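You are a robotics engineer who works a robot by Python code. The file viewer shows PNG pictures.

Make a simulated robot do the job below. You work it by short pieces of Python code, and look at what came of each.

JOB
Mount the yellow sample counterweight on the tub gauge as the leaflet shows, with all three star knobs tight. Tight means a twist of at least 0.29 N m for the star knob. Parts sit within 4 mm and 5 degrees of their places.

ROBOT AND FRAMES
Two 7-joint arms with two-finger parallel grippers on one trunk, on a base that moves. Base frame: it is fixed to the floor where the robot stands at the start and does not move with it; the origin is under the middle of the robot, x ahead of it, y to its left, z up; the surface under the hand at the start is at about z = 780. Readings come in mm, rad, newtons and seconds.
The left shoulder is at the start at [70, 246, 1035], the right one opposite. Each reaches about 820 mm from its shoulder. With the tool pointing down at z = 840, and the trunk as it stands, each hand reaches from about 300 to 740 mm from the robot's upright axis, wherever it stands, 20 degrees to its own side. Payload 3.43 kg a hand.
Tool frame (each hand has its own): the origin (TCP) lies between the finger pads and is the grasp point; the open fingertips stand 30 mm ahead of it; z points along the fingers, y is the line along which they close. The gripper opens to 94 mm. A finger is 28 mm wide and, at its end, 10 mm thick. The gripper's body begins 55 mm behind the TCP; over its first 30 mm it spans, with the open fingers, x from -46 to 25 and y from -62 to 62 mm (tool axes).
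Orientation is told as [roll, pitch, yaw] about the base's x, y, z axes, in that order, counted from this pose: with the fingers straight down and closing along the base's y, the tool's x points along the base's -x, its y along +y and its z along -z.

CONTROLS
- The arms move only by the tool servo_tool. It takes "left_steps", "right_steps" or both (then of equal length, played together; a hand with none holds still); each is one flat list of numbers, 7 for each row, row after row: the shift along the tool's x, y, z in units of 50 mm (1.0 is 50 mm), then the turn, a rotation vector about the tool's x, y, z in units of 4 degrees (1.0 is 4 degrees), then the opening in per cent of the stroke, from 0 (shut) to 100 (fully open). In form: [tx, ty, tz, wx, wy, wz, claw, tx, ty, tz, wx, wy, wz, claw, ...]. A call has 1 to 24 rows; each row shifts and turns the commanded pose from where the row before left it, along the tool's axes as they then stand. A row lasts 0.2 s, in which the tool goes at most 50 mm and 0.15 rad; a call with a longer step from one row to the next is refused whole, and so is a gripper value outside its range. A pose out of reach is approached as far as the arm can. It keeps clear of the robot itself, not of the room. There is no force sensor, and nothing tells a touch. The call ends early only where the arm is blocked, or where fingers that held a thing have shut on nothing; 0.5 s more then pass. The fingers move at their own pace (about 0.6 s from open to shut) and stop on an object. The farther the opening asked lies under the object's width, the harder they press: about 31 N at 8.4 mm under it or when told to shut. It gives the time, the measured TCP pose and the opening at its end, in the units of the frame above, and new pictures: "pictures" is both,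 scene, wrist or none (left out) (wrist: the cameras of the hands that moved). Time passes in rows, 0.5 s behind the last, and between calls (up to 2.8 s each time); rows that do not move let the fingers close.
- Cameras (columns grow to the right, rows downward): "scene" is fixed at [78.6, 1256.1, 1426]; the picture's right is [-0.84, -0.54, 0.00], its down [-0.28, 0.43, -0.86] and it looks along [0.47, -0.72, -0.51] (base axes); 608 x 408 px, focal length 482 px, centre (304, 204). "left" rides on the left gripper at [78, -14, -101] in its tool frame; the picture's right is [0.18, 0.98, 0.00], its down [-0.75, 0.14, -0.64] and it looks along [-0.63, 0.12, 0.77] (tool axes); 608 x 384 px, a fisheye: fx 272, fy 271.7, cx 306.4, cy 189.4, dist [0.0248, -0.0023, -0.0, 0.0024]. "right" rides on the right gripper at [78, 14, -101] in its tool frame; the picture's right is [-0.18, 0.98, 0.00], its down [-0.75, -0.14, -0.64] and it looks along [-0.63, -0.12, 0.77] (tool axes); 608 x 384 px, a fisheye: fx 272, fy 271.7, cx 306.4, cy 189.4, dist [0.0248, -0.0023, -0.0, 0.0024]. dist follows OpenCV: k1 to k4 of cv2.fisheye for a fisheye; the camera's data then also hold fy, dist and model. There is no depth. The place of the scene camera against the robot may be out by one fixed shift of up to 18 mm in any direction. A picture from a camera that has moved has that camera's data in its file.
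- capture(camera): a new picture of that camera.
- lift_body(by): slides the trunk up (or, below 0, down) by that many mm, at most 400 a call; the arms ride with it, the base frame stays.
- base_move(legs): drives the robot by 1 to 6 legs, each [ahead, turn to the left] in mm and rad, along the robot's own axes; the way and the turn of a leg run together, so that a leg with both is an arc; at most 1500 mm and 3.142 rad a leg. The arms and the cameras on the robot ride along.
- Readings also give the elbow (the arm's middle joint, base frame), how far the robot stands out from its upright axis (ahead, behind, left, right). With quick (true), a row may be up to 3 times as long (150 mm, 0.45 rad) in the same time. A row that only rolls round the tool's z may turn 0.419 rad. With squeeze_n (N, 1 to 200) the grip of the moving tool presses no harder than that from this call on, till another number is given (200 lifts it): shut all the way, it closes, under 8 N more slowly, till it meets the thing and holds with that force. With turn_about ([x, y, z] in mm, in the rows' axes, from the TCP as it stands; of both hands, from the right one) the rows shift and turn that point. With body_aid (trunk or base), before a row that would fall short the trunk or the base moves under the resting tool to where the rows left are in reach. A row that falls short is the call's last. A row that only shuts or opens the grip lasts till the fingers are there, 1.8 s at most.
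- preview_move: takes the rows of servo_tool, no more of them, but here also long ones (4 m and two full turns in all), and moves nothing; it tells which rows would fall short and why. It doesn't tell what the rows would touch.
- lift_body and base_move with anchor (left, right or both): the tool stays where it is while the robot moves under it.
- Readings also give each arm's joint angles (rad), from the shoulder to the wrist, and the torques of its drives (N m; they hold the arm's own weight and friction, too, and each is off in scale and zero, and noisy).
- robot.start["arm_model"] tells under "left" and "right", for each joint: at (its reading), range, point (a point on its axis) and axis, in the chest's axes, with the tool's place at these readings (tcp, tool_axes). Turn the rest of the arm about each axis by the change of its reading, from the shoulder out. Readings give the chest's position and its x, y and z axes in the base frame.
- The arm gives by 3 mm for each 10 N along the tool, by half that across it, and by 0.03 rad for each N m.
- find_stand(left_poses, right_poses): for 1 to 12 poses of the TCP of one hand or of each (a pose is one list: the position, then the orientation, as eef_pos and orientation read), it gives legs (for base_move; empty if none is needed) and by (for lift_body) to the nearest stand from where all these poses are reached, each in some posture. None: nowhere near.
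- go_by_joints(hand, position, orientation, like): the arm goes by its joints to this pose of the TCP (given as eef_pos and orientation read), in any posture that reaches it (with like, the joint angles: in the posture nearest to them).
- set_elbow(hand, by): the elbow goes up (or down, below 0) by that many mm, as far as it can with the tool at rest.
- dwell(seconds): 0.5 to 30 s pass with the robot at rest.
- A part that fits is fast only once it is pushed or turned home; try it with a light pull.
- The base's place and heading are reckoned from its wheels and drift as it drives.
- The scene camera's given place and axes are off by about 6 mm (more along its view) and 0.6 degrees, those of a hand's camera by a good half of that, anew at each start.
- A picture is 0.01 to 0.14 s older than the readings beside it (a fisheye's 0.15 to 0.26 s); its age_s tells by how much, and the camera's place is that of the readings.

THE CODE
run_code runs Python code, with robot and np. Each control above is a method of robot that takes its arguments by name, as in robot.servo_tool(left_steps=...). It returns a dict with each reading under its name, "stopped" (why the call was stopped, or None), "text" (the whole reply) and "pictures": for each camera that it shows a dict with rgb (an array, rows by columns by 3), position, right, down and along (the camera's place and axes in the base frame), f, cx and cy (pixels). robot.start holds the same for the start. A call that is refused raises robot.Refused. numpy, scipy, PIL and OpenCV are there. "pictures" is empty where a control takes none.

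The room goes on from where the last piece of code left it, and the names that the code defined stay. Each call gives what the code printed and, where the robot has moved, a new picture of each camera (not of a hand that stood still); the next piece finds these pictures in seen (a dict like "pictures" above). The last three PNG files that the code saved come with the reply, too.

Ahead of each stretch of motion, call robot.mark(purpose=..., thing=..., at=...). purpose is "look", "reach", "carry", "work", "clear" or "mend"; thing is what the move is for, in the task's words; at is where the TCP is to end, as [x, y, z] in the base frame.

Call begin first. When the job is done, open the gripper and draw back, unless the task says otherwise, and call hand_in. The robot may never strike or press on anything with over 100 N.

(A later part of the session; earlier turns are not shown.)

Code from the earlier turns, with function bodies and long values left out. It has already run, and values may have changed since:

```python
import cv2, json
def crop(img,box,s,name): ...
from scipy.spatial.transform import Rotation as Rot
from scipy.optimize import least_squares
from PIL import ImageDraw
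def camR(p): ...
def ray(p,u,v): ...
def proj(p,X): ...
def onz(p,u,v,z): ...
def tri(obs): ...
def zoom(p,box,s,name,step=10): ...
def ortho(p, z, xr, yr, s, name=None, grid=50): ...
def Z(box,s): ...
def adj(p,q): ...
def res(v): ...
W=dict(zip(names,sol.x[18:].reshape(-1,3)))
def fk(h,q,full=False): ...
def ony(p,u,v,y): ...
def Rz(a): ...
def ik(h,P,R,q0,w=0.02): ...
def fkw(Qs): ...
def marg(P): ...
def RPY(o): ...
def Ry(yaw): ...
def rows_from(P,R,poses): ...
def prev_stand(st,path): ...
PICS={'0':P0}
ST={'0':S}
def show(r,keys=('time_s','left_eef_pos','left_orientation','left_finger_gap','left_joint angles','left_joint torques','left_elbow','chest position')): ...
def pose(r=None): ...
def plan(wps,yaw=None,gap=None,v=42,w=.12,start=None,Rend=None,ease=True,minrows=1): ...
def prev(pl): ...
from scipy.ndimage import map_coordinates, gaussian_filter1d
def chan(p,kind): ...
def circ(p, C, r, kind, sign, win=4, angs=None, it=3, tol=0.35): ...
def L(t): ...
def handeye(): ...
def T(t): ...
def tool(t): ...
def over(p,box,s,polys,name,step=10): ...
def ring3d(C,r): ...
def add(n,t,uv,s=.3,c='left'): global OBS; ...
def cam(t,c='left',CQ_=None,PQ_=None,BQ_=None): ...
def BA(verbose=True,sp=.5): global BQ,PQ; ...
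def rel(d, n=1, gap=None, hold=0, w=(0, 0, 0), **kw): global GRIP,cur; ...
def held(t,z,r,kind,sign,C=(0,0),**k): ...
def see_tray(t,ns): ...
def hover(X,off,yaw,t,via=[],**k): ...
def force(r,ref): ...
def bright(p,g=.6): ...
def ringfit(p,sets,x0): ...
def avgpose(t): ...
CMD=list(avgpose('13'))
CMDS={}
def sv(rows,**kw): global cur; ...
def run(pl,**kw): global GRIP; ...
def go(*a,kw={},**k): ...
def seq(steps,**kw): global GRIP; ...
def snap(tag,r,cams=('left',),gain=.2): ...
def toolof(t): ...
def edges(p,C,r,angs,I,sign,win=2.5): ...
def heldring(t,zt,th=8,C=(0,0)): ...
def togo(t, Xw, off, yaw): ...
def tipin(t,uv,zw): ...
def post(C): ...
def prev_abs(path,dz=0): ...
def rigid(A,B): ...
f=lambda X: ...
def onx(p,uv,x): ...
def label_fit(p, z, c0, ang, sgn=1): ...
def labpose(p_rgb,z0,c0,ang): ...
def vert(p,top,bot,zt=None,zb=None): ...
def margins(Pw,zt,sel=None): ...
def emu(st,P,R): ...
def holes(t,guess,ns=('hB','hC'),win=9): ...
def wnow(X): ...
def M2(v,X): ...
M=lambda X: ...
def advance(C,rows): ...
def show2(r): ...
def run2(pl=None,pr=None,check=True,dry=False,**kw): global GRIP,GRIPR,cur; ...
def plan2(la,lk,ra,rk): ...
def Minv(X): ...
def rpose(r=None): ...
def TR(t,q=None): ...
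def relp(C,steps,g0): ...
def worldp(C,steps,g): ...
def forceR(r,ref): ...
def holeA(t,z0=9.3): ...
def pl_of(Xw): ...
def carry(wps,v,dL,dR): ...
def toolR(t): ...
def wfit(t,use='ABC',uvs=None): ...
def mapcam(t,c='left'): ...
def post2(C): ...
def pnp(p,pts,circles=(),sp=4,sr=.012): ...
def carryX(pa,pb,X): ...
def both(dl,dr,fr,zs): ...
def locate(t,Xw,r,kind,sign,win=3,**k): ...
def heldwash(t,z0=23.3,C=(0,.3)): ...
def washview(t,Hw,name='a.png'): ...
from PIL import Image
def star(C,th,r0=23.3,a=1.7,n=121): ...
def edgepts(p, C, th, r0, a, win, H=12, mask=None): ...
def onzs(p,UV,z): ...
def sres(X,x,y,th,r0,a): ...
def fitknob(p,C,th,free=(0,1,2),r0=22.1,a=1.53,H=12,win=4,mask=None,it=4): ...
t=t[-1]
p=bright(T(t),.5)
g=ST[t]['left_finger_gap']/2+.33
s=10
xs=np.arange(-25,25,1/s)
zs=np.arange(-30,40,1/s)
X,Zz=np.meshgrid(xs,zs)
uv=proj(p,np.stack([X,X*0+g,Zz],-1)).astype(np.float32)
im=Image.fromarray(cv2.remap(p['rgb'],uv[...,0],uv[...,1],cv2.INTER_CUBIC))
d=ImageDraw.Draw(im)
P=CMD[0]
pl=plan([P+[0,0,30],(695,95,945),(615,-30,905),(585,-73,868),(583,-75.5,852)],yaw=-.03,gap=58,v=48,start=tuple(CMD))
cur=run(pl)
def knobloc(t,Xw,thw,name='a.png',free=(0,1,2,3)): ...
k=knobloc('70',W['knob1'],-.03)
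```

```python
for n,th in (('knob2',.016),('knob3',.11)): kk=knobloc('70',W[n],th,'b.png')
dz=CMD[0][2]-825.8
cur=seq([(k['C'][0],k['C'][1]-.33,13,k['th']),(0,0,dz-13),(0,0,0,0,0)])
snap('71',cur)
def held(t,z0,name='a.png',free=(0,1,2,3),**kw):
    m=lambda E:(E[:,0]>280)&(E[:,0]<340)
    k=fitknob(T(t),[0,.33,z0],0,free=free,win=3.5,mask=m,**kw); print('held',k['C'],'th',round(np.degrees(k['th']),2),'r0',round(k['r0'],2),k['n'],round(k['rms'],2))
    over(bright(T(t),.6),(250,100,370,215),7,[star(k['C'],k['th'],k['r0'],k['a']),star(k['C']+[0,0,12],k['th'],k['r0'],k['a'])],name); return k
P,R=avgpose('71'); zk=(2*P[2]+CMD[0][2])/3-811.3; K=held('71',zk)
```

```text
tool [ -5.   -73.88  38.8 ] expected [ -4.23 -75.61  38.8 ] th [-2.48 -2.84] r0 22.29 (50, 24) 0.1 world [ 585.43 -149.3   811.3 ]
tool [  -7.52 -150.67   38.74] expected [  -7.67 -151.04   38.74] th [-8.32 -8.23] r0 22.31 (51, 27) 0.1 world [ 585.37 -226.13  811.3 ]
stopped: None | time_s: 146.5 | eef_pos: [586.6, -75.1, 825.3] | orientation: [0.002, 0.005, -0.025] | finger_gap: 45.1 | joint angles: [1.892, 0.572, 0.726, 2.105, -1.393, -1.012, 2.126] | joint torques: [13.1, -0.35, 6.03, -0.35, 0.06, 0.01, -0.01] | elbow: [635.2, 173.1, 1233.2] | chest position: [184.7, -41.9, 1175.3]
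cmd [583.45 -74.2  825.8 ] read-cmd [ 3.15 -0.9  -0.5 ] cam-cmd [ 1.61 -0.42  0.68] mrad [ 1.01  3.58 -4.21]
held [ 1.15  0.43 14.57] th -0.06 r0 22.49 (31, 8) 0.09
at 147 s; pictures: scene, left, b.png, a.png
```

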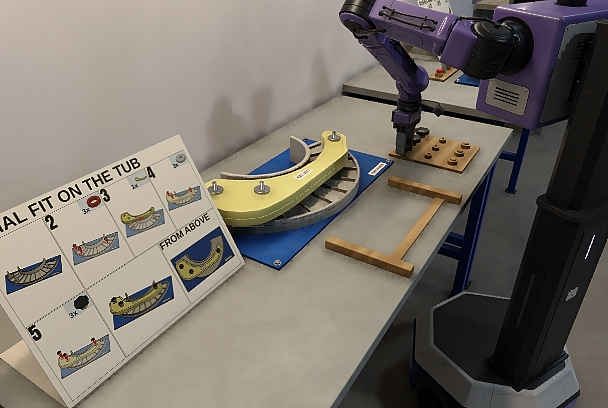

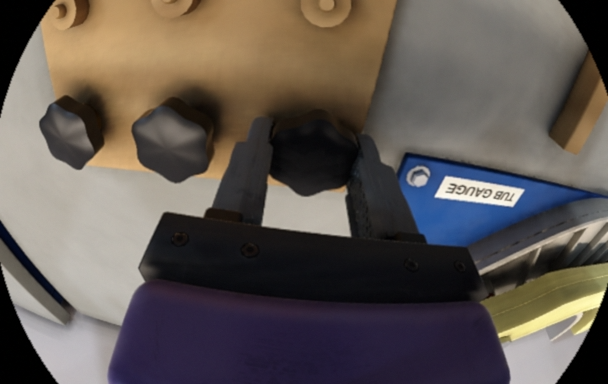

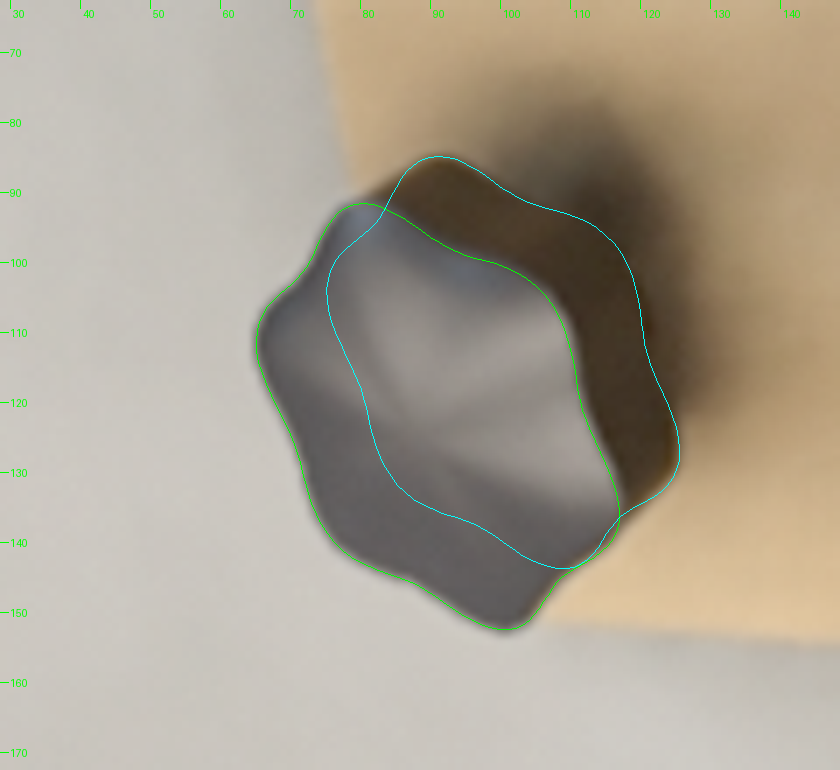

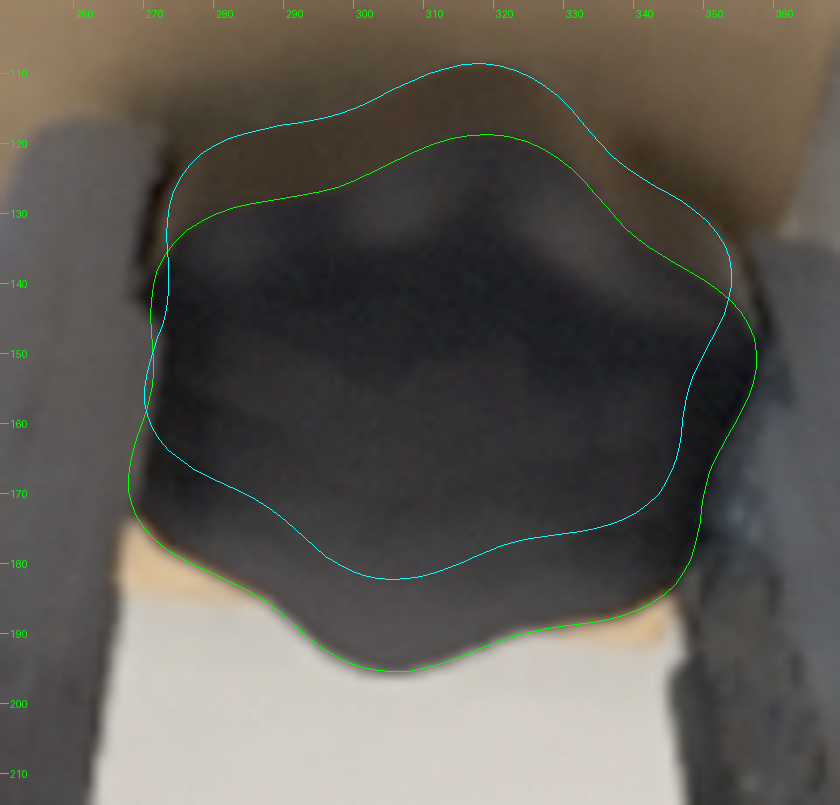

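```python
Hk=np.array([1.0,.4,14.5]); yA=1.3
robot.mark(purpose='carry',thing='first star knob',at=[720,133,935])
P=CMD[0]; tg=np.array([720.0,133.6,0])-Ry(yA)@np.r_[Hk[:2],0]
cur=go([P+[0,0,25],P+[14,18,65],(660,40,950),tg+[-12,-18,962],tg+[0,0,951],tg+[0,0,942]],yaw=yA,v=40,w=.145)
snap('72',cur,cams=('left','scene')); K=held('72',14.5,'b.png')
def tipview(t,S,name='a.png'):
    P,R=avgpose(t); P=(2*P+CMDS[t][0])/3; g=R.T@(np.r_[S[:2],877.5]-P); print('washer expected in tool',g)
    over(bright(T(t),.6),(265,85,365,165),10,[ring3d([Hk[0],Hk[1],g[2]],18.3),ring3d([Hk[0],Hk[1],g[2]+5],18.3)],name); return g
g=tipview('72',W['tipA'])
```

```text
stopped: None | time_s: 149.3 | eef_pos: [719.4, 134.5, 940.8] | orientation: [-0.005, 0.002, 1.296] | finger_gap: 45.1 | joint angles: [2.737, 1.426, 0.222, 2.082, -1.072, -1.599, 2.758] | joint torques: [9.17, -10.22, 7.57, -0.56, 0.08, 0.05, 0.01] | elbow: [511.0, 390.4, 1205.4] | chest position: [185.2, -41.6, 1173.5]
cmd [720.65 134.46 942.  ] read-cmd [-1.25  0.04 -1.2 ] cam-cmd [-3.67 -0.26 -0.08] mrad [-2.69 -3.5  -4.68]
held [ 1.02  0.54 14.5 ] th -0.82 r0 22.4 (20, 27) 0.11
washer expected in tool [ 0.5  -1.37 64.04]
at 149 s; pictures: scene, left, b.png, a.png
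```

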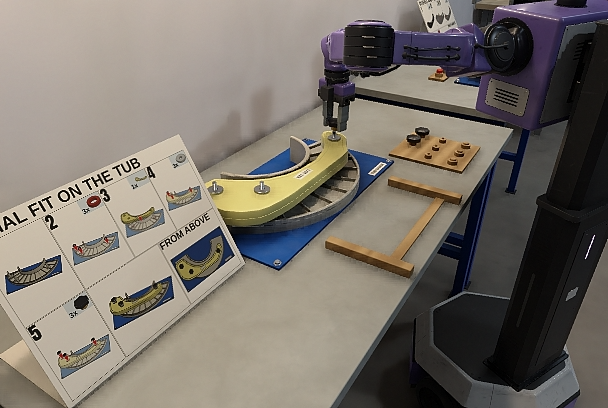

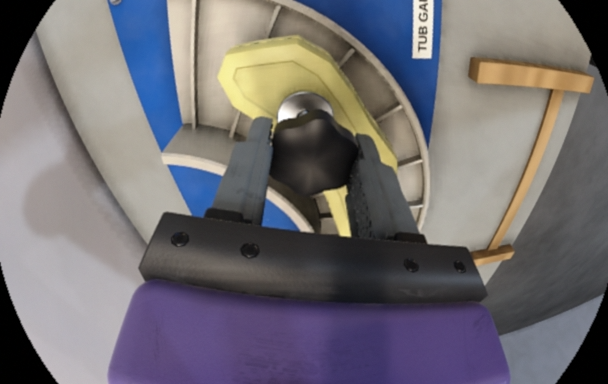

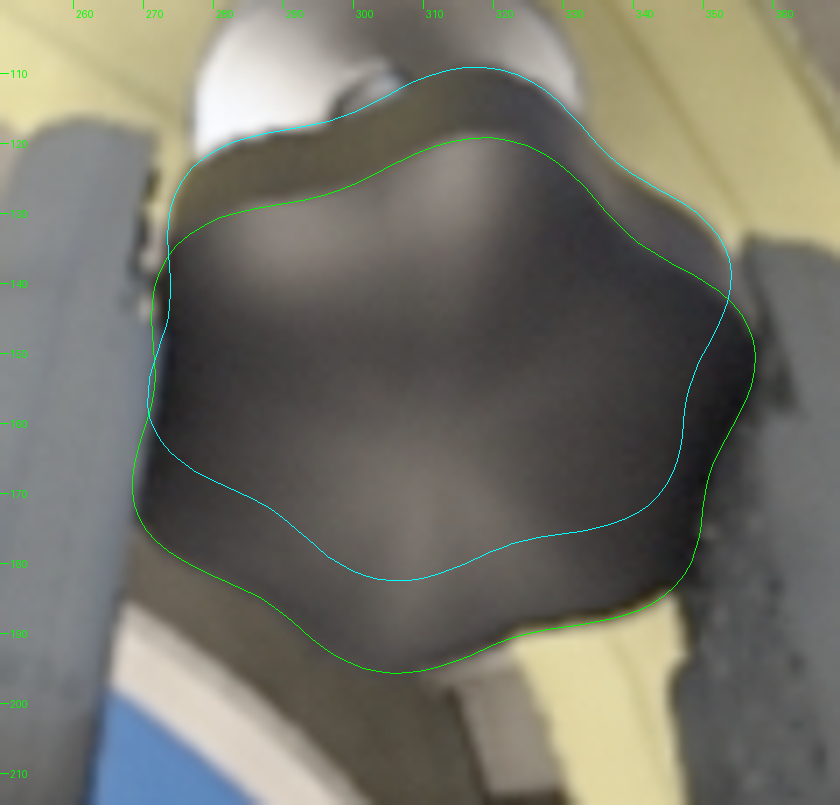

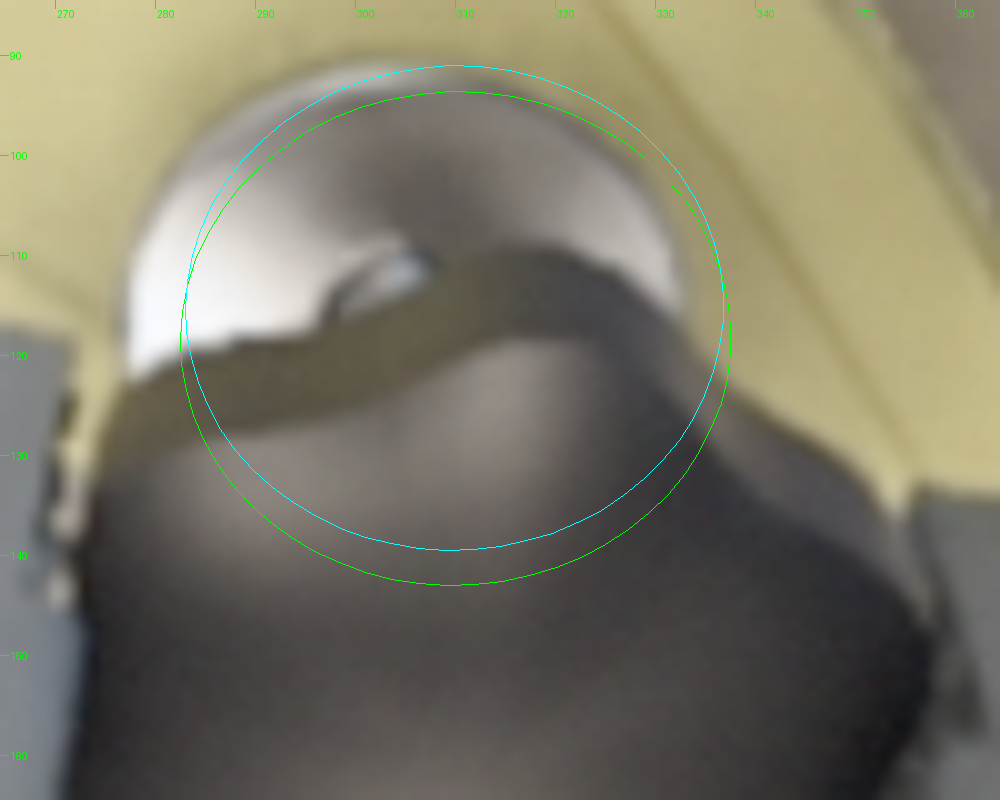

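```python
def washarc(t,C0,name='a.png',angs=np.arange(-75,76,3.),zw=873.0,r=18.3):
    P,R=avgpose(t); z=(2*P[2]+CMDS[t][0][2])/3-zw; p=T(t); I=chan(p,'yel'); C=np.array([C0[0],C0[1],z]); A=np.radians(angs); D=np.stack([np.cos(A),np.sin(A),0*A],-1); win=4
    for it in range(4):
        rr=np.arange(r-win,r+win,.1); uv=proj(p,C+D[:,None]*rr[None,:,None]); g=gaussian_filter1d(map_coordinates(I,[uv[...,1],uv[...,0]],order=3),5,axis=1,order=1); j=g.argmax(1); E=C+D*rr[j][:,None]
        s=least_squares(lambda v:np.hypot(E[:,0]-v[0],E[:,1]-v[1])-r,C[:2],loss='cauchy',f_scale=.3); C[:2]=s.x; win=max(1.5,win*.6)
    print('washer in tool',C,'rms',np.median(np.abs(s.fun)).round(2),'world',P+R@C)
    over(bright(p,.7),(270,84,350,144),12,[ring3d(C,r),ring3d(C-[0,0,5],6.05),ring3d([Hk[0],Hk[1],C[2]-5],5)],name); return C
Cw=washarc('72',[1.4,-2.9])
def scenezoom(t,X,name,polys=[],n=8,h=22):
    p=dict(cam('69','scene')); p['rgb']=np.mean([robot.capture(camera='scene')['pictures']['scene']['rgb'].astype(float) for i in range(n)],0).astype(np.uint8)
    u,v=proj(p,np.array(X,float)).astype(int); over(bright(p,.6),(u-h,v-h,u+h,v+h),int(440/h),polys,name); SC[t]=p; return p
SC={}
_=scenezoom('72',W['tipA'],'b.png',n=3)
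```

```text
washer in tool [ 1.   -3.02 68.53] rms 0.25 world [721.07 132.38 872.84]
at 149 s; pictures: a.png, b.png
```

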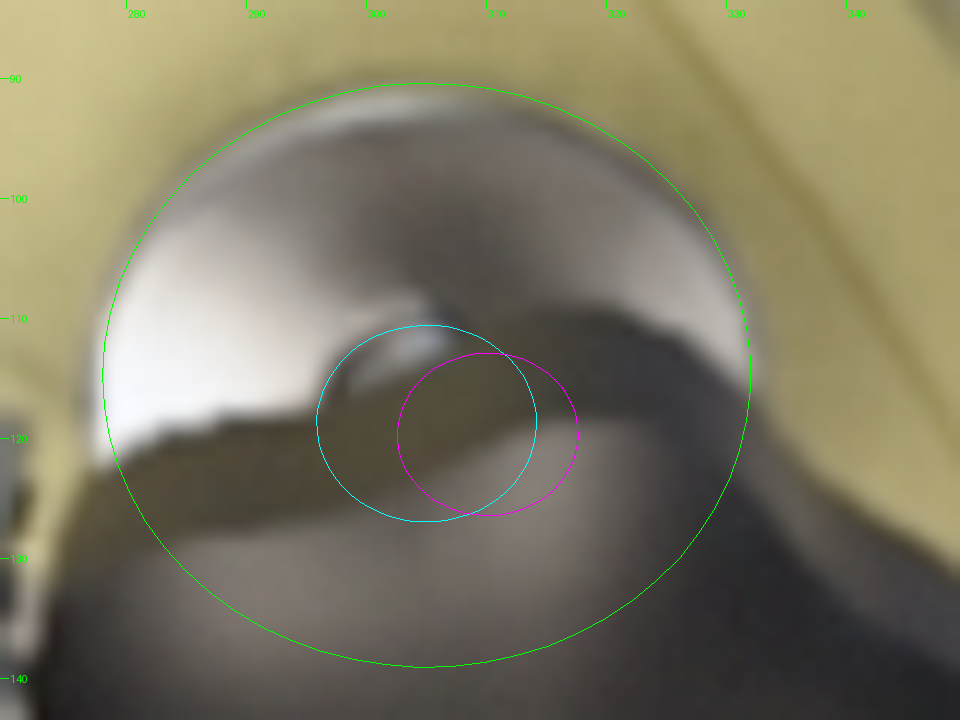

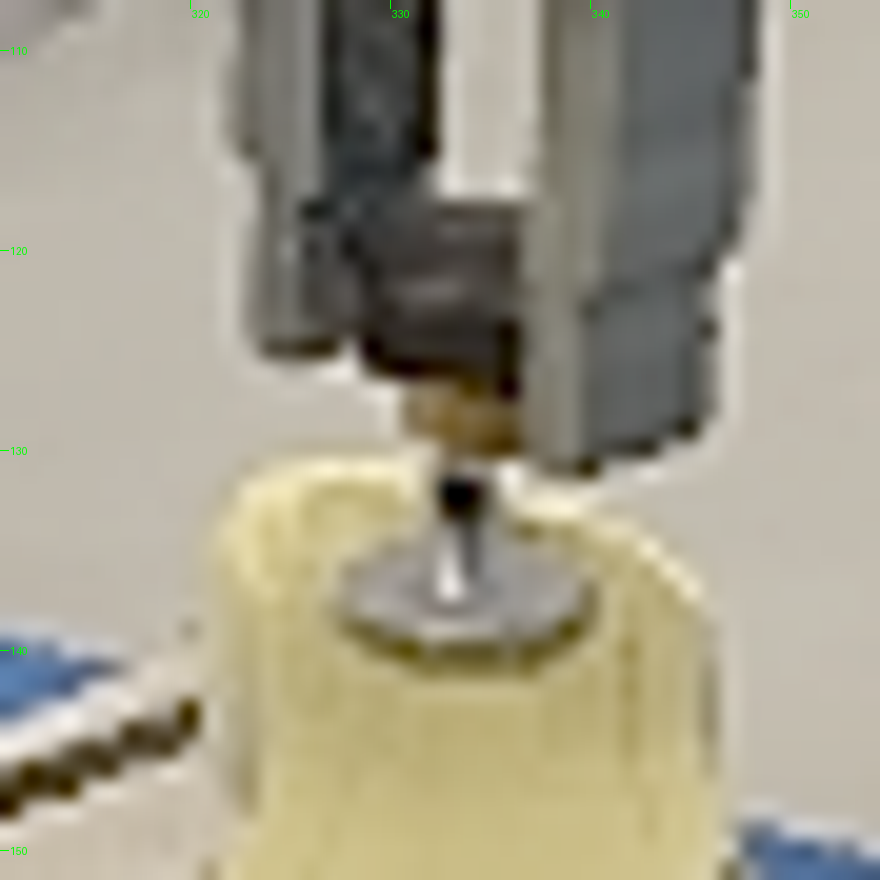

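```python
cur=seq([(-.2,-3.4,3)])
snap('73',cur,gain=0); Cw=washarc('73',[1.2,.4])
```

```text
stopped: None | time_s: 150.2 | eef_pos: [722.1, 134.4, 938.6] | orientation: [-0.003, 0.002, 1.296] | finger_gap: 45.1 | joint angles: [2.697, 1.388, 0.237, 2.065, -1.066, -1.552, 2.735] | joint torques: [8.61, -8.98, 7.21, -0.75, -0.06, 0.17, -0.01] | elbow: [518.6, 385.0, 1215.4] | chest position: [185.2, -41.2, 1173.5]
cmd [723.49 133.71 938.87] read-cmd [-1.39  0.69 -0.27] cam-cmd [-3.21 -0.69 -1.13] mrad [-2.26 -1.12 -4.03]
washer in tool [ 0.68  0.86 65.41] rms 0.31 world [720.3  133.11 872.77]
at 150 s; pictures: scene, left, a.png
```

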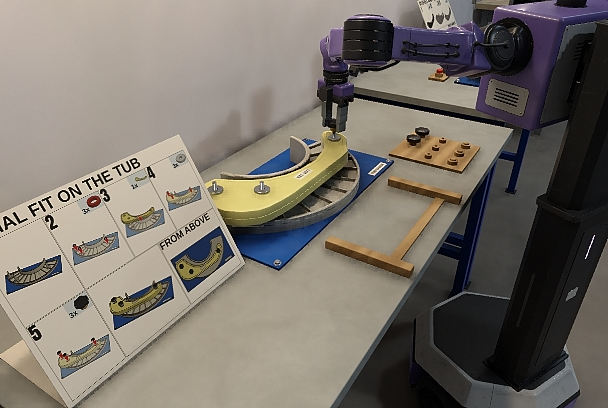

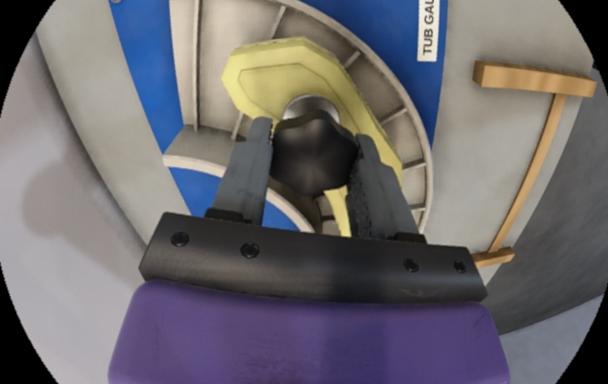

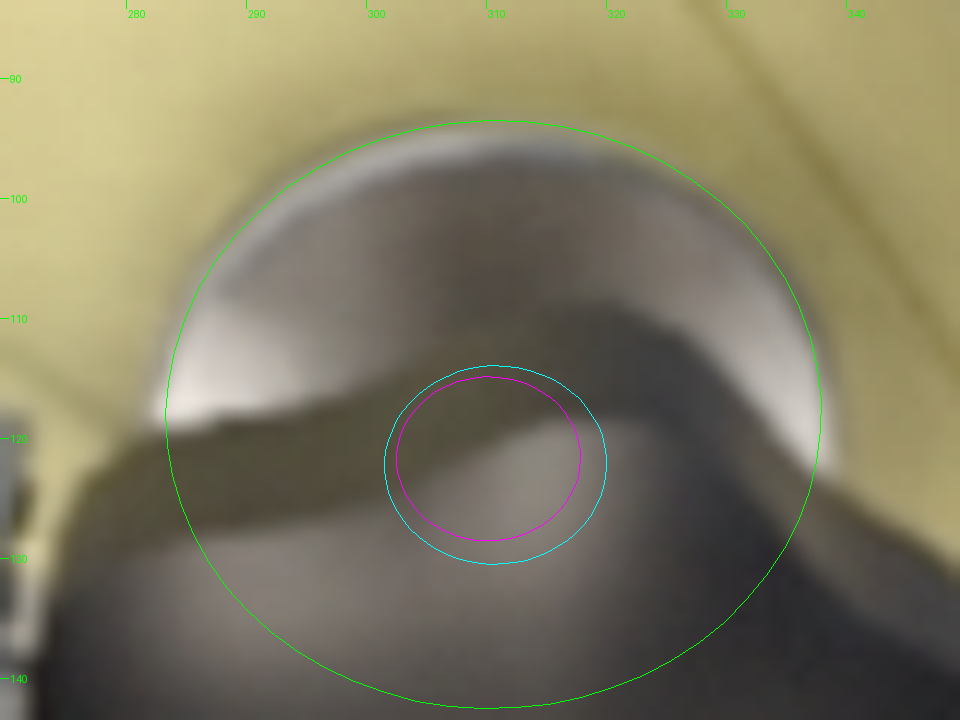

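```python
ref=cur
cur=seq([(-.6,.1,2),(0,0,3.5)])
snap('74',cur,gain=0); Cw=washarc('74',[1.2,.4],angs=np.arange(-60,61,3.)); K=held('74',14.5,'b.png')
print(force(cur,ref))
```

```text
stopped: None | time_s: 151.0 | eef_pos: [722.8, 135.3, 935.3] | orientation: [0.002, 0.002, 1.294] | finger_gap: 45.1 | joint angles: [2.677, 1.381, 0.241, 2.058, -1.075, -1.531, 2.723] | joint torques: [7.95, -9.61, 6.89, -1.37, -0.15, 0.2, -0.04] | elbow: [519.0, 384.8, 1217.6] | chest position: [183.3, -41.8, 1172.8]
cmd [723.56 134.32 933.37] read-cmd [-0.76  0.98  1.93] cam-cmd [-2.73 -0.73  0.84] mrad [-1.81  1.43 -4.27]
washer in tool [ 2.47  2.36 61.3 ] rms 0.23 world [718.82 132.56 873.47]
held [ 0.98  0.39 14.5 ] th -0.7 r0 22.49 (12, 21) 0.11
[-10.38   3.05   3.81  -0.66  -1.9    0.01]
at 151 s; pictures: scene, left, a.png, b.png
```

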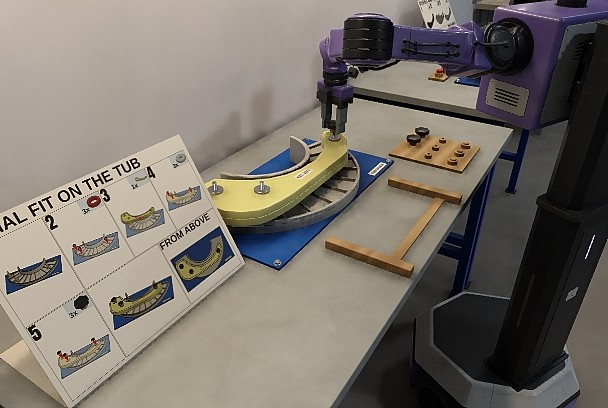

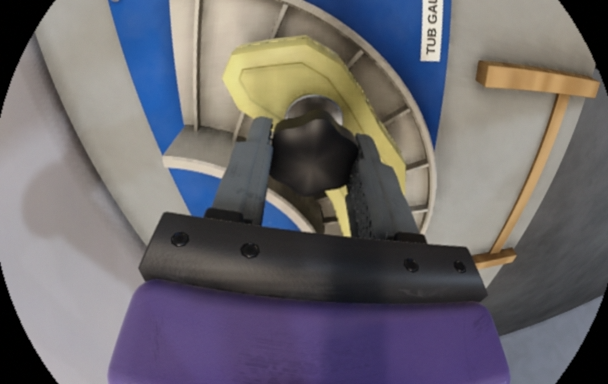

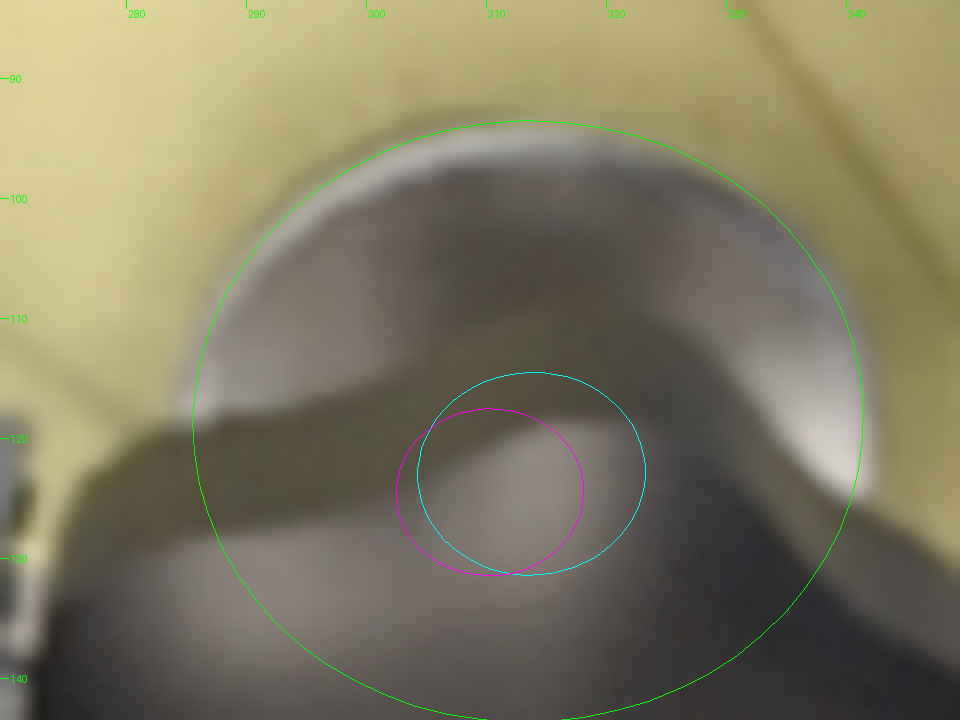

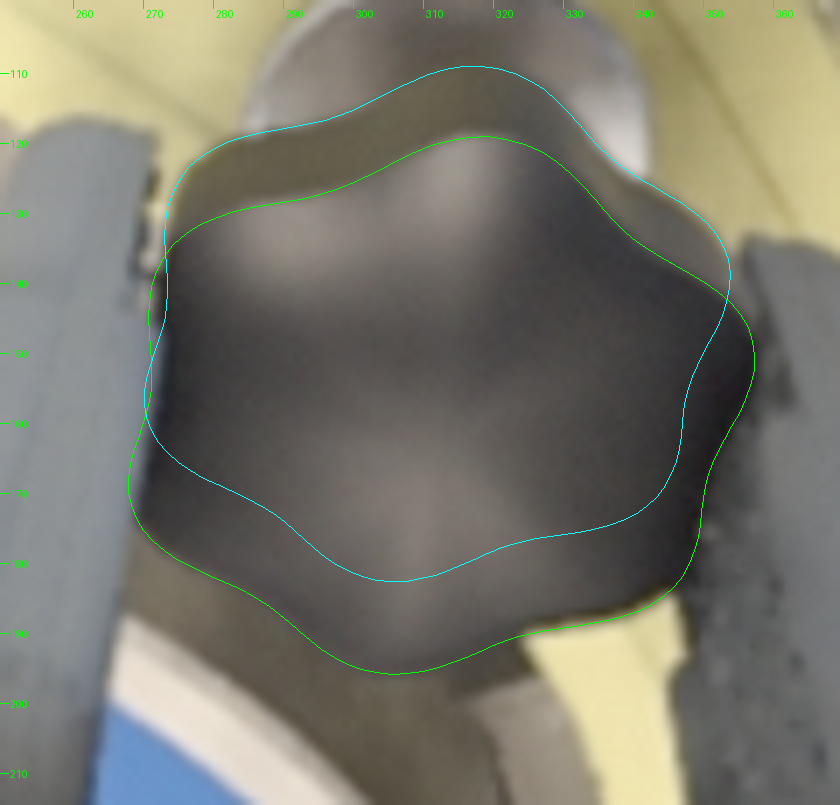

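```python
_=scenezoom('74',W['tipA'],'b.png',n=3)
def sshift(a,b,box):
    A=cv2.GaussianBlur(SC[a]['rgb'].mean(2).astype(np.float32),(0,0),.8); B=cv2.GaussianBlur(SC[b]['rgb'].mean(2).astype(np.float32),(0,0),.8)
    V,U=np.mgrid[box[1]:box[3],box[0]:box[2]]; best=None
    for v0 in (0,2,4):
        s=least_squares(lambda x:(map_coordinates(B,[V+x[1],U+x[0]],order=3)*x[2]-A[V,U]).ravel(),[0.1,v0+.1,1],diff_step=None,x_scale=[1,1,.1],jac=lambda x:np.stack([(map_coordinates(B,[V+x[1],U+x[0]+.1],order=3)-map_coordinates(B,[V+x[1],U+x[0]-.1],order=3)).ravel()*5,(map_coordinates(B,[V+x[1]+.1,U+x[0]],order=3)-map_coordinates(B,[V+x[1]-.1,U+x[0]],order=3)).ravel()*5,map_coordinates(B,[V+x[1],U+x[0]],order=3).ravel()],1),loss='soft_l1',f_scale=3)
        if best is None or s.cost<best.cost: best=s
    return best.x
print(sshift('72','74',(318,100,352,124)))
p=SC['74']; X=np.array([720,133,930.]); print([proj(p,X+d)-proj(p,X) for d in np.eye(3)])
def relpose(a,b):
    pa,pb=T(a),T(b); A=cv2.cvtColor(pa['rgb'],cv2.COLOR_RGB2GRAY); B=cv2.cvtColor(pb['rgb'],cv2.COLOR_RGB2GRAY); B=np.clip(B*(A.mean()/B.mean()),0,255).astype(np.uint8)
    m=np.zeros_like(A); cv2.circle(m,(306,189),295,255,-1); cv2.fillPoly(m,[np.array([(240,105),(385,122),(450,228),(500,245),(530,384),(90,384),(150,200),(190,195)])],0); m[:8]=0
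    f=cv2.goodFeaturesToTrack(A,200,.01,6,mask=m); g,st,e=cv2.calcOpticalFlowPyrLK(A,B,f,None,winSize=(13,13),maxLevel=2); f=f[st[:,0]==1,0]; g=g[st[:,0]==1,0]
    zT=avgpose(a)[0][2]; Y=cv2.dilate(chan(pa,'G')-chan(pa,'blue')-np.abs(chan(pa,'R')-chan(pa,'G')),np.ones((5,5)))
    zs=np.array([868 if Y[int(v),int(u)]>35 else 792 for u,v in f]); X=np.array([onz(pa,u,v,zT-z) for (u,v),z in zip(f,zs)])
    ok=np.linalg.norm(X[:,:2],axis=1)<400; X,g=X[ok],g[ok]
    s=least_squares(lambda x:np.r_[(proj(pb,(X-x[:3])@Rot.from_rotvec(x[3:]/1e3).as_matrix())-g).ravel(),x[3:]*.03],np.zeros(6),loss='cauchy',f_scale=.2)
    print(a,b,'move in tool',s.x[:3],'mrad',s.x[3:],len(X),(zs==868).sum(),np.median(np.abs(s.fun)).round(2)); return s.x
relpose('72','73'); relpose('73','74');
```

```text
[-1.57  2.13  1.  ]
[array([-0.31, -0.07]), array([-0.18,  0.11]), array([ 0.01, -0.34])]
72 73 move in tool [-0.38 -3.91  4.03] mrad [-0.25  2.92 -6.57] 101 11 0.35
73 74 move in tool [-1.42 -1.44  3.37] mrad [ 0.6  -0.78  0.52] 91 17 0.16
at 151 s; pictures: b.png
```

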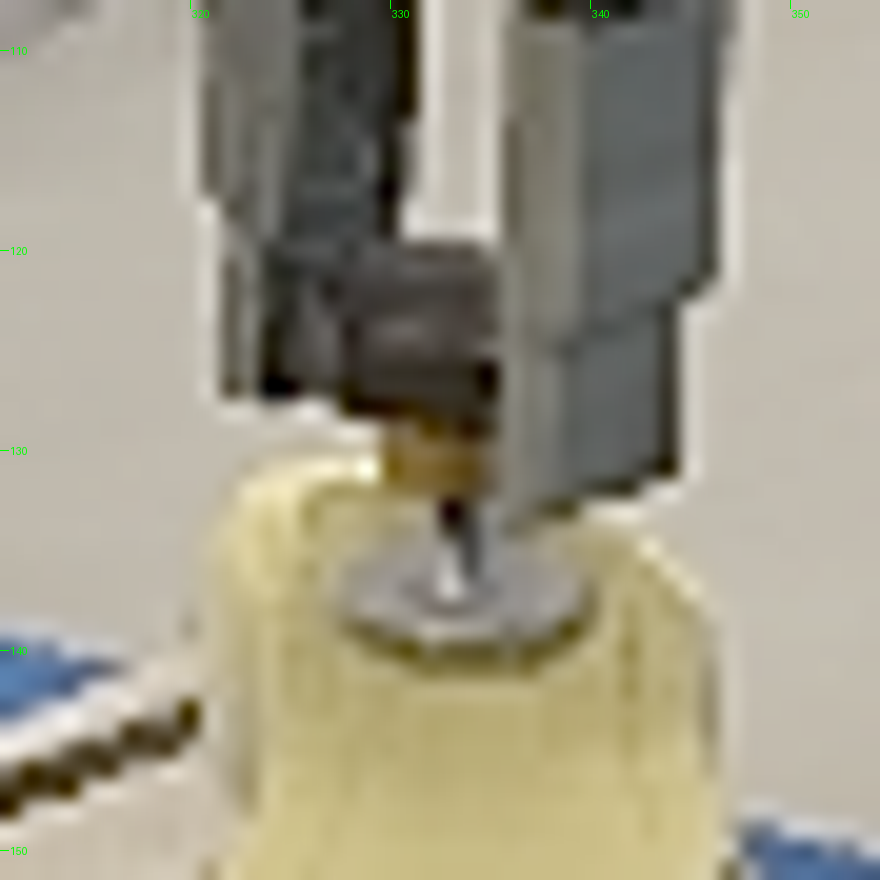

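```python
cur=seq([(.7,1.3,.5),(0,0,2.5)])
snap('75',cur,gain=0); Cw=washarc('75',[1.2,.4],angs=np.arange(-60,61,3.)); K=held('75',14.5,'c.png'); print(force(cur,ref))
relpose('74','75'); _=scenezoom('75',W['tipA'],'b.png',n=3); print(sshift('74','75',(318,100,352,124)))
```

```text
stopped: None | time_s: 151.7 | eef_pos: [722.6, 135.7, 929.4] | orientation: [0.002, 0.002, 1.294] | finger_gap: 45.1 | joint angles: [2.669, 1.379, 0.237, 2.059, -1.087, -1.517, 2.723] | joint torques: [8.67, -9.7, 7.53, -1.22, 0.01, 0.09, -0.04] | elbow: [518.5, 387.5, 1213.4] | chest position: [186.0, -42.3, 1173.8]
cmd [722.12 133.99 930.37] read-cmd [ 0.48  1.71 -0.97] cam-cmd [-2.09  0.97 -0.22] mrad [-0.9   1.39 -4.83]
washer in tool [ 1.84  1.38 56.98] rms 0.22 world [719.44 133.85 872.8 ]
held [ 1.04  0.37 14.5 ] th -0.6 r0 22.47 (16, 14) 0.07
[-7.79  2.25  0.62 -0.45 -1.66  0.02]
74 75 move in tool [0.35 1.02 4.21] mrad [ 0.33  2.65 -0.15] 91 19 0.17
[0.05 1.57 0.99]
at 152 s; pictures: scene, left, a.png, c.png, b.png
```

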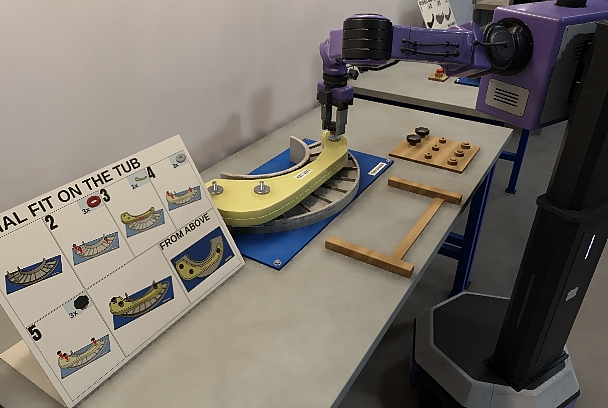

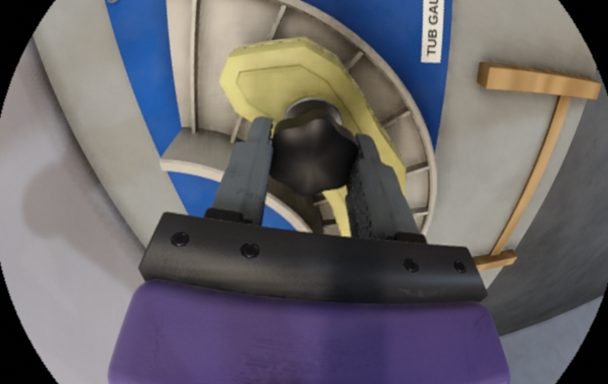

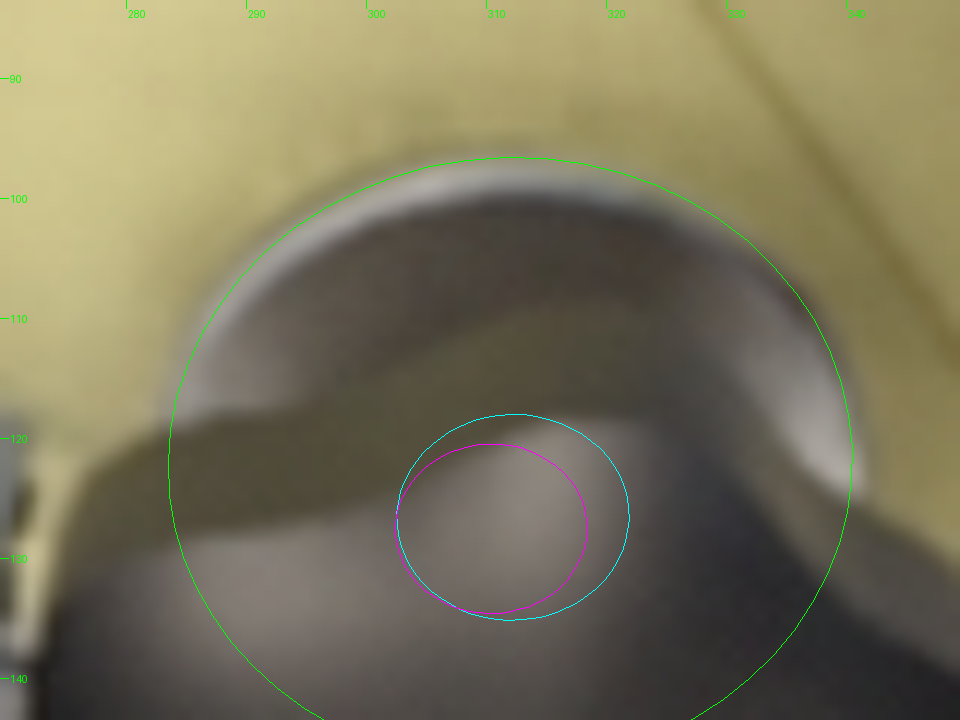

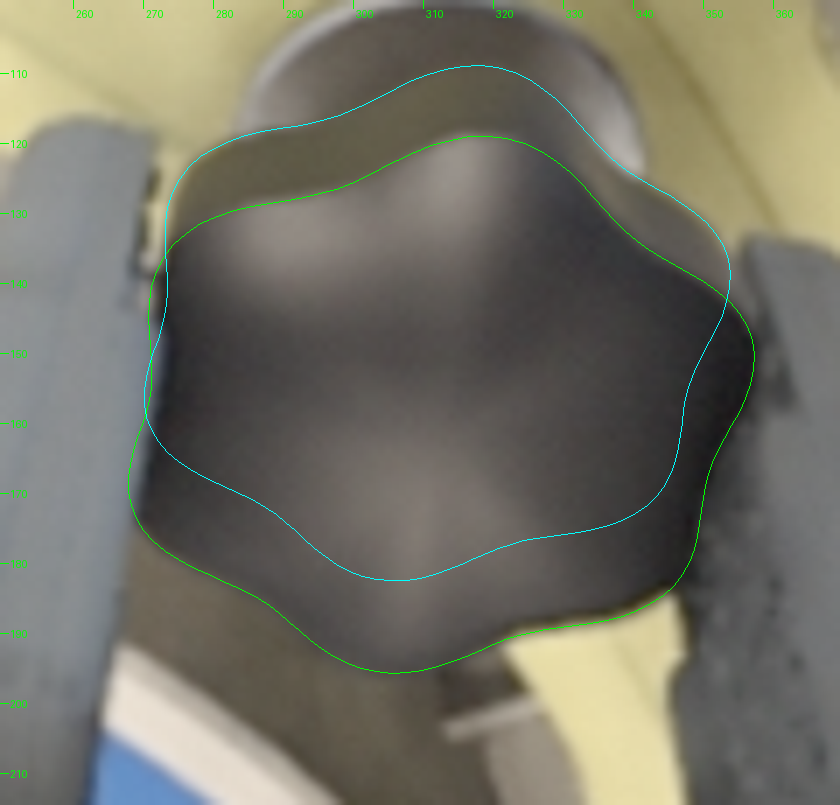

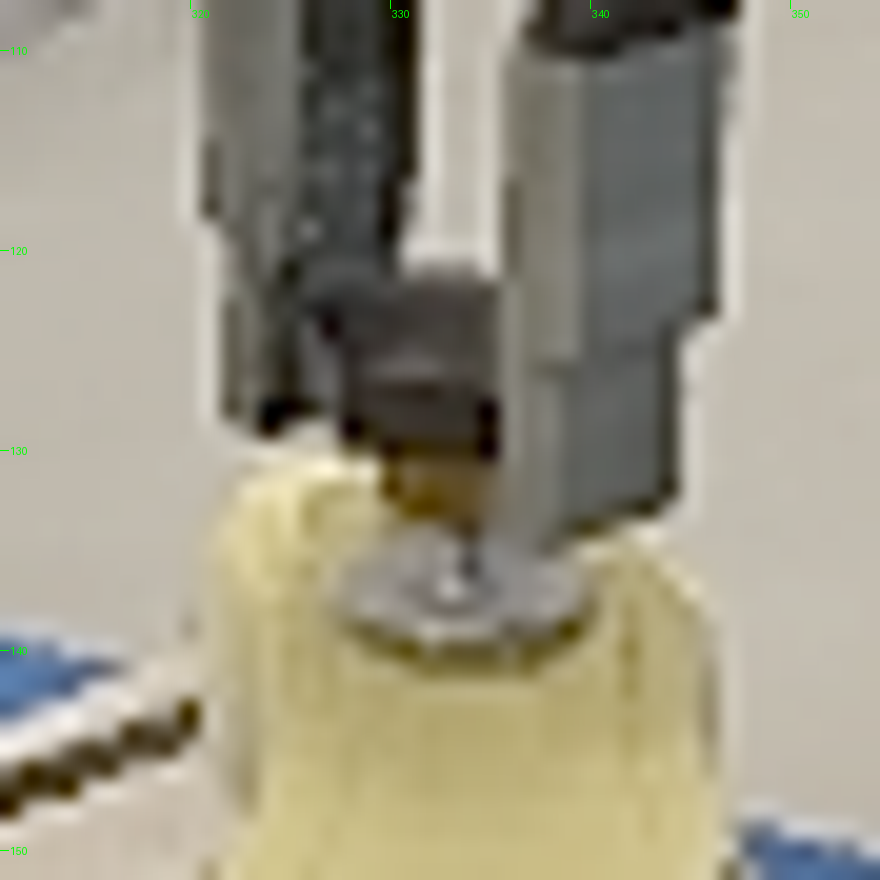

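```python
cur=seq([(.2,.4,2.5),(0,0,2.5)])
snap('76',cur,gain=0); Cw=washarc('76',[1.2,.4],angs=np.arange(-55,56,3.)); K=held('76',14.5,'c.png'); print(force(cur,ref))
relpose('75','76'); _=scenezoom('76',W['tipA'],'b.png',n=3); print(sshift('75','76',(318,100,352,124)))
```

```text
stopped: None | time_s: 152.6 | eef_pos: [722.0, 135.7, 925.9] | orientation: [0.002, 0.002, 1.294] | finger_gap: 45.1 | joint angles: [2.651, 1.374, 0.239, 2.056, -1.098, -1.497, 2.716] | joint torques: [9.4, -8.88, 7.96, -1.14, -0.05, 0.13, -0.02] | elbow: [522.0, 385.2, 1217.3] | chest position: [185.9, -42.2, 1173.8]
cmd [721.69 133.9  925.37] read-cmd [0.31 1.8  0.53] cam-cmd [-1.19  0.45  0.66] mrad [-0.96  2.02 -4.76]
washer in tool [ 1.69  1.47 52.77] rms 0.19 world [719.3  133.72 873.2 ]
held [-0.97  3.15 14.5 ] th 0.7 r0 19.12 (15, 10) 0.1
[ 1.7  -2.16 -2.76  0.47  0.34  0.04]
75 76 move in tool [-0.58 -0.04  5.17] mrad [ 1.06  1.25 -0.05] 85 18 0.18
[-0.07  1.61  0.99]
at 153 s; pictures: scene, left, a.png, c.png, b.png
```

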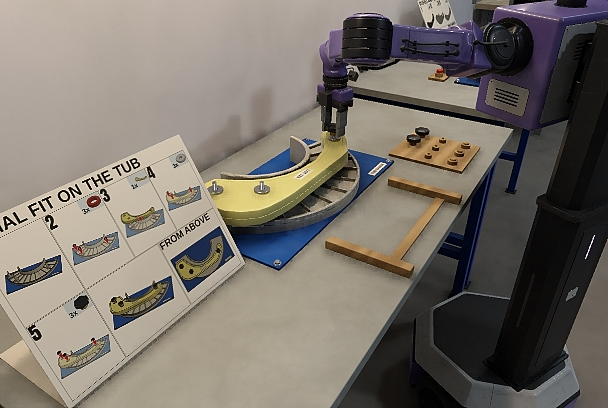

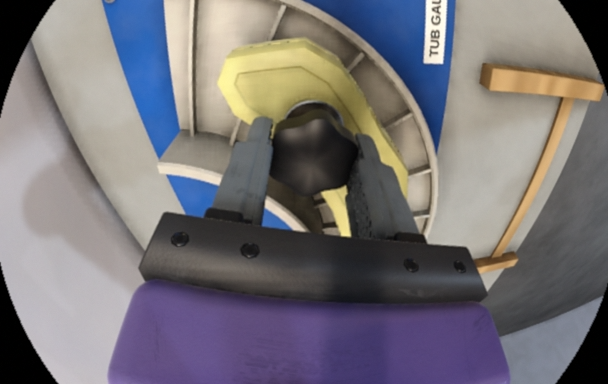

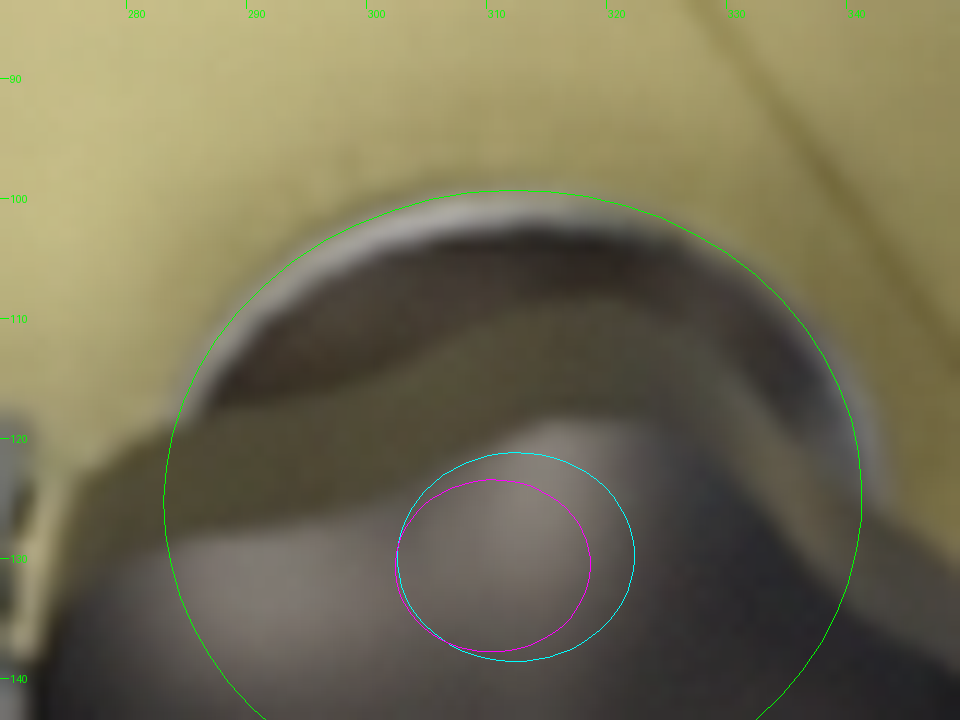

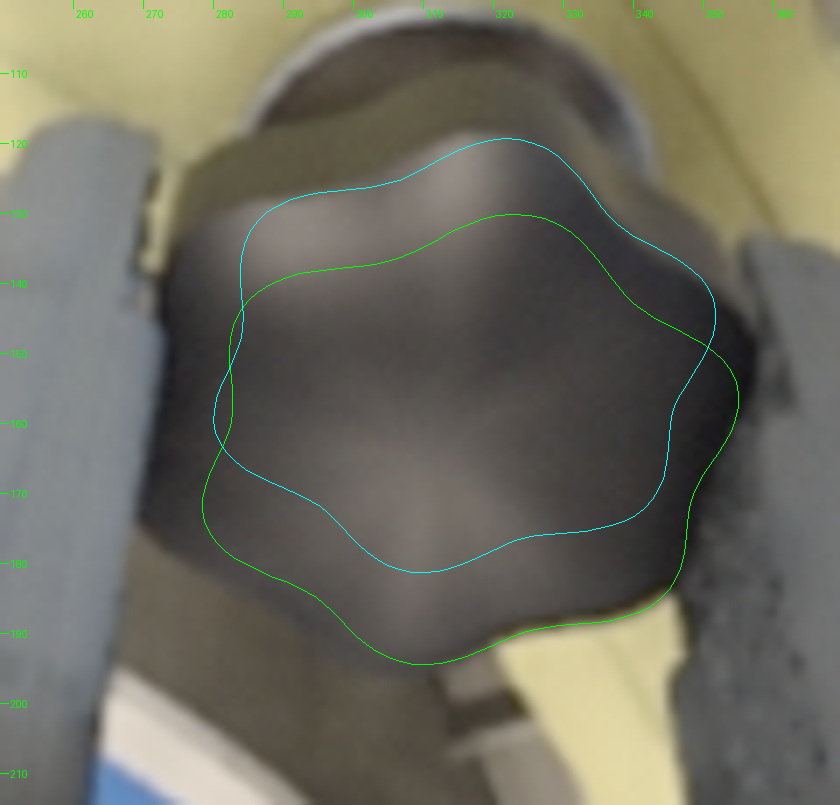

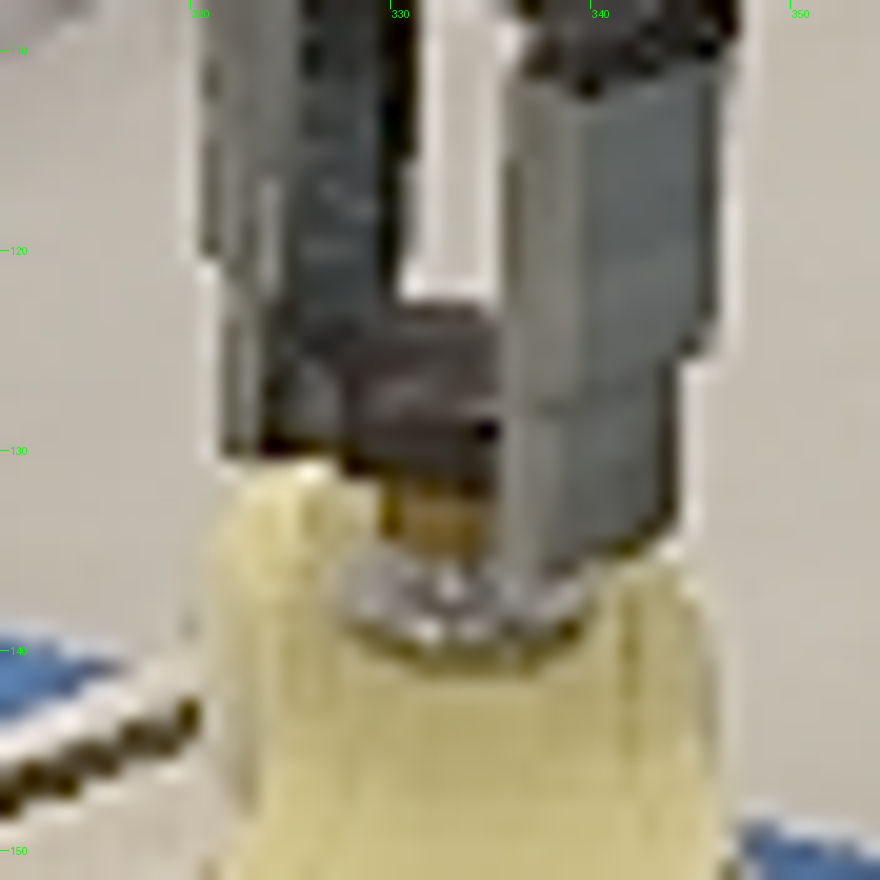

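```python
def kshift(a,b,box=(284,116,338,172)):
    f=lambda t:cv2.GaussianBlur(np.log(PICS[t]['left']['rgb'][...,2].astype(np.float32)+8)-np.log(PICS[t]['left']['rgb'][...,1].astype(np.float32)+8)*.6,(0,0),1)
    A,B=f(a),f(b); M=np.array([[1,0,box[0]],[0,1,box[1]]],np.float32)
    cc,M=cv2.findTransformECC(A[box[1]:box[3],box[0]:box[2]].copy(),B,M,cv2.MOTION_TRANSLATION); print('knob shift px',M[:,2]-box[:2],round(cc,3))
cur=seq([(0,.3,2.5),(0,0,2.5)])
snap('77',cur,gain=0); Cw=washarc('77',[1.2,.4],angs=np.arange(-50,51,3.)); print(force(cur,ref)); kshift('75','76'); kshift('76','77')
relpose('76','77'); _=scenezoom('77',W['tipA'],'b.png',n=3); print(sshift('76','77',(318,100,352,124)))
```

```text
stopped: None | time_s: 153.4 | eef_pos: [721.5, 136.7, 922.4] | orientation: [0.002, 0.002, 1.294] | finger_gap: 45.1 | joint angles: [2.639, 1.367, 0.241, 2.053, -1.101, -1.484, 2.707] | joint torques: [7.44, -8.51, 5.49, -0.91, 0.07, 0.31, -0.08] | elbow: [524.2, 384.5, 1217.4] | chest position: [182.7, -42.9, 1174.1]
cmd [721.4  133.98 920.37] read-cmd [0.1  2.72 2.03] cam-cmd [-2.15  0.72  2.25] mrad [-1.76  0.75 -4.17]
washer in tool [ 2.44  0.71 48.8 ] rms 0.13 world [719.02 133.43 873.72]
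[ 0.95 -1.34  3.42  0.26  0.03 -0.01]
knob shift px [-0.1  -0.08] 0.934
knob shift px [-0.01  0.07] 0.986
76 77 move in tool [-0.25  0.56  2.44] mrad [-1.44  1.59 -0.29] 99 15 0.14
[0.07 0.69 1.  ]
at 153 s; pictures: scene, a.png, b.png
```

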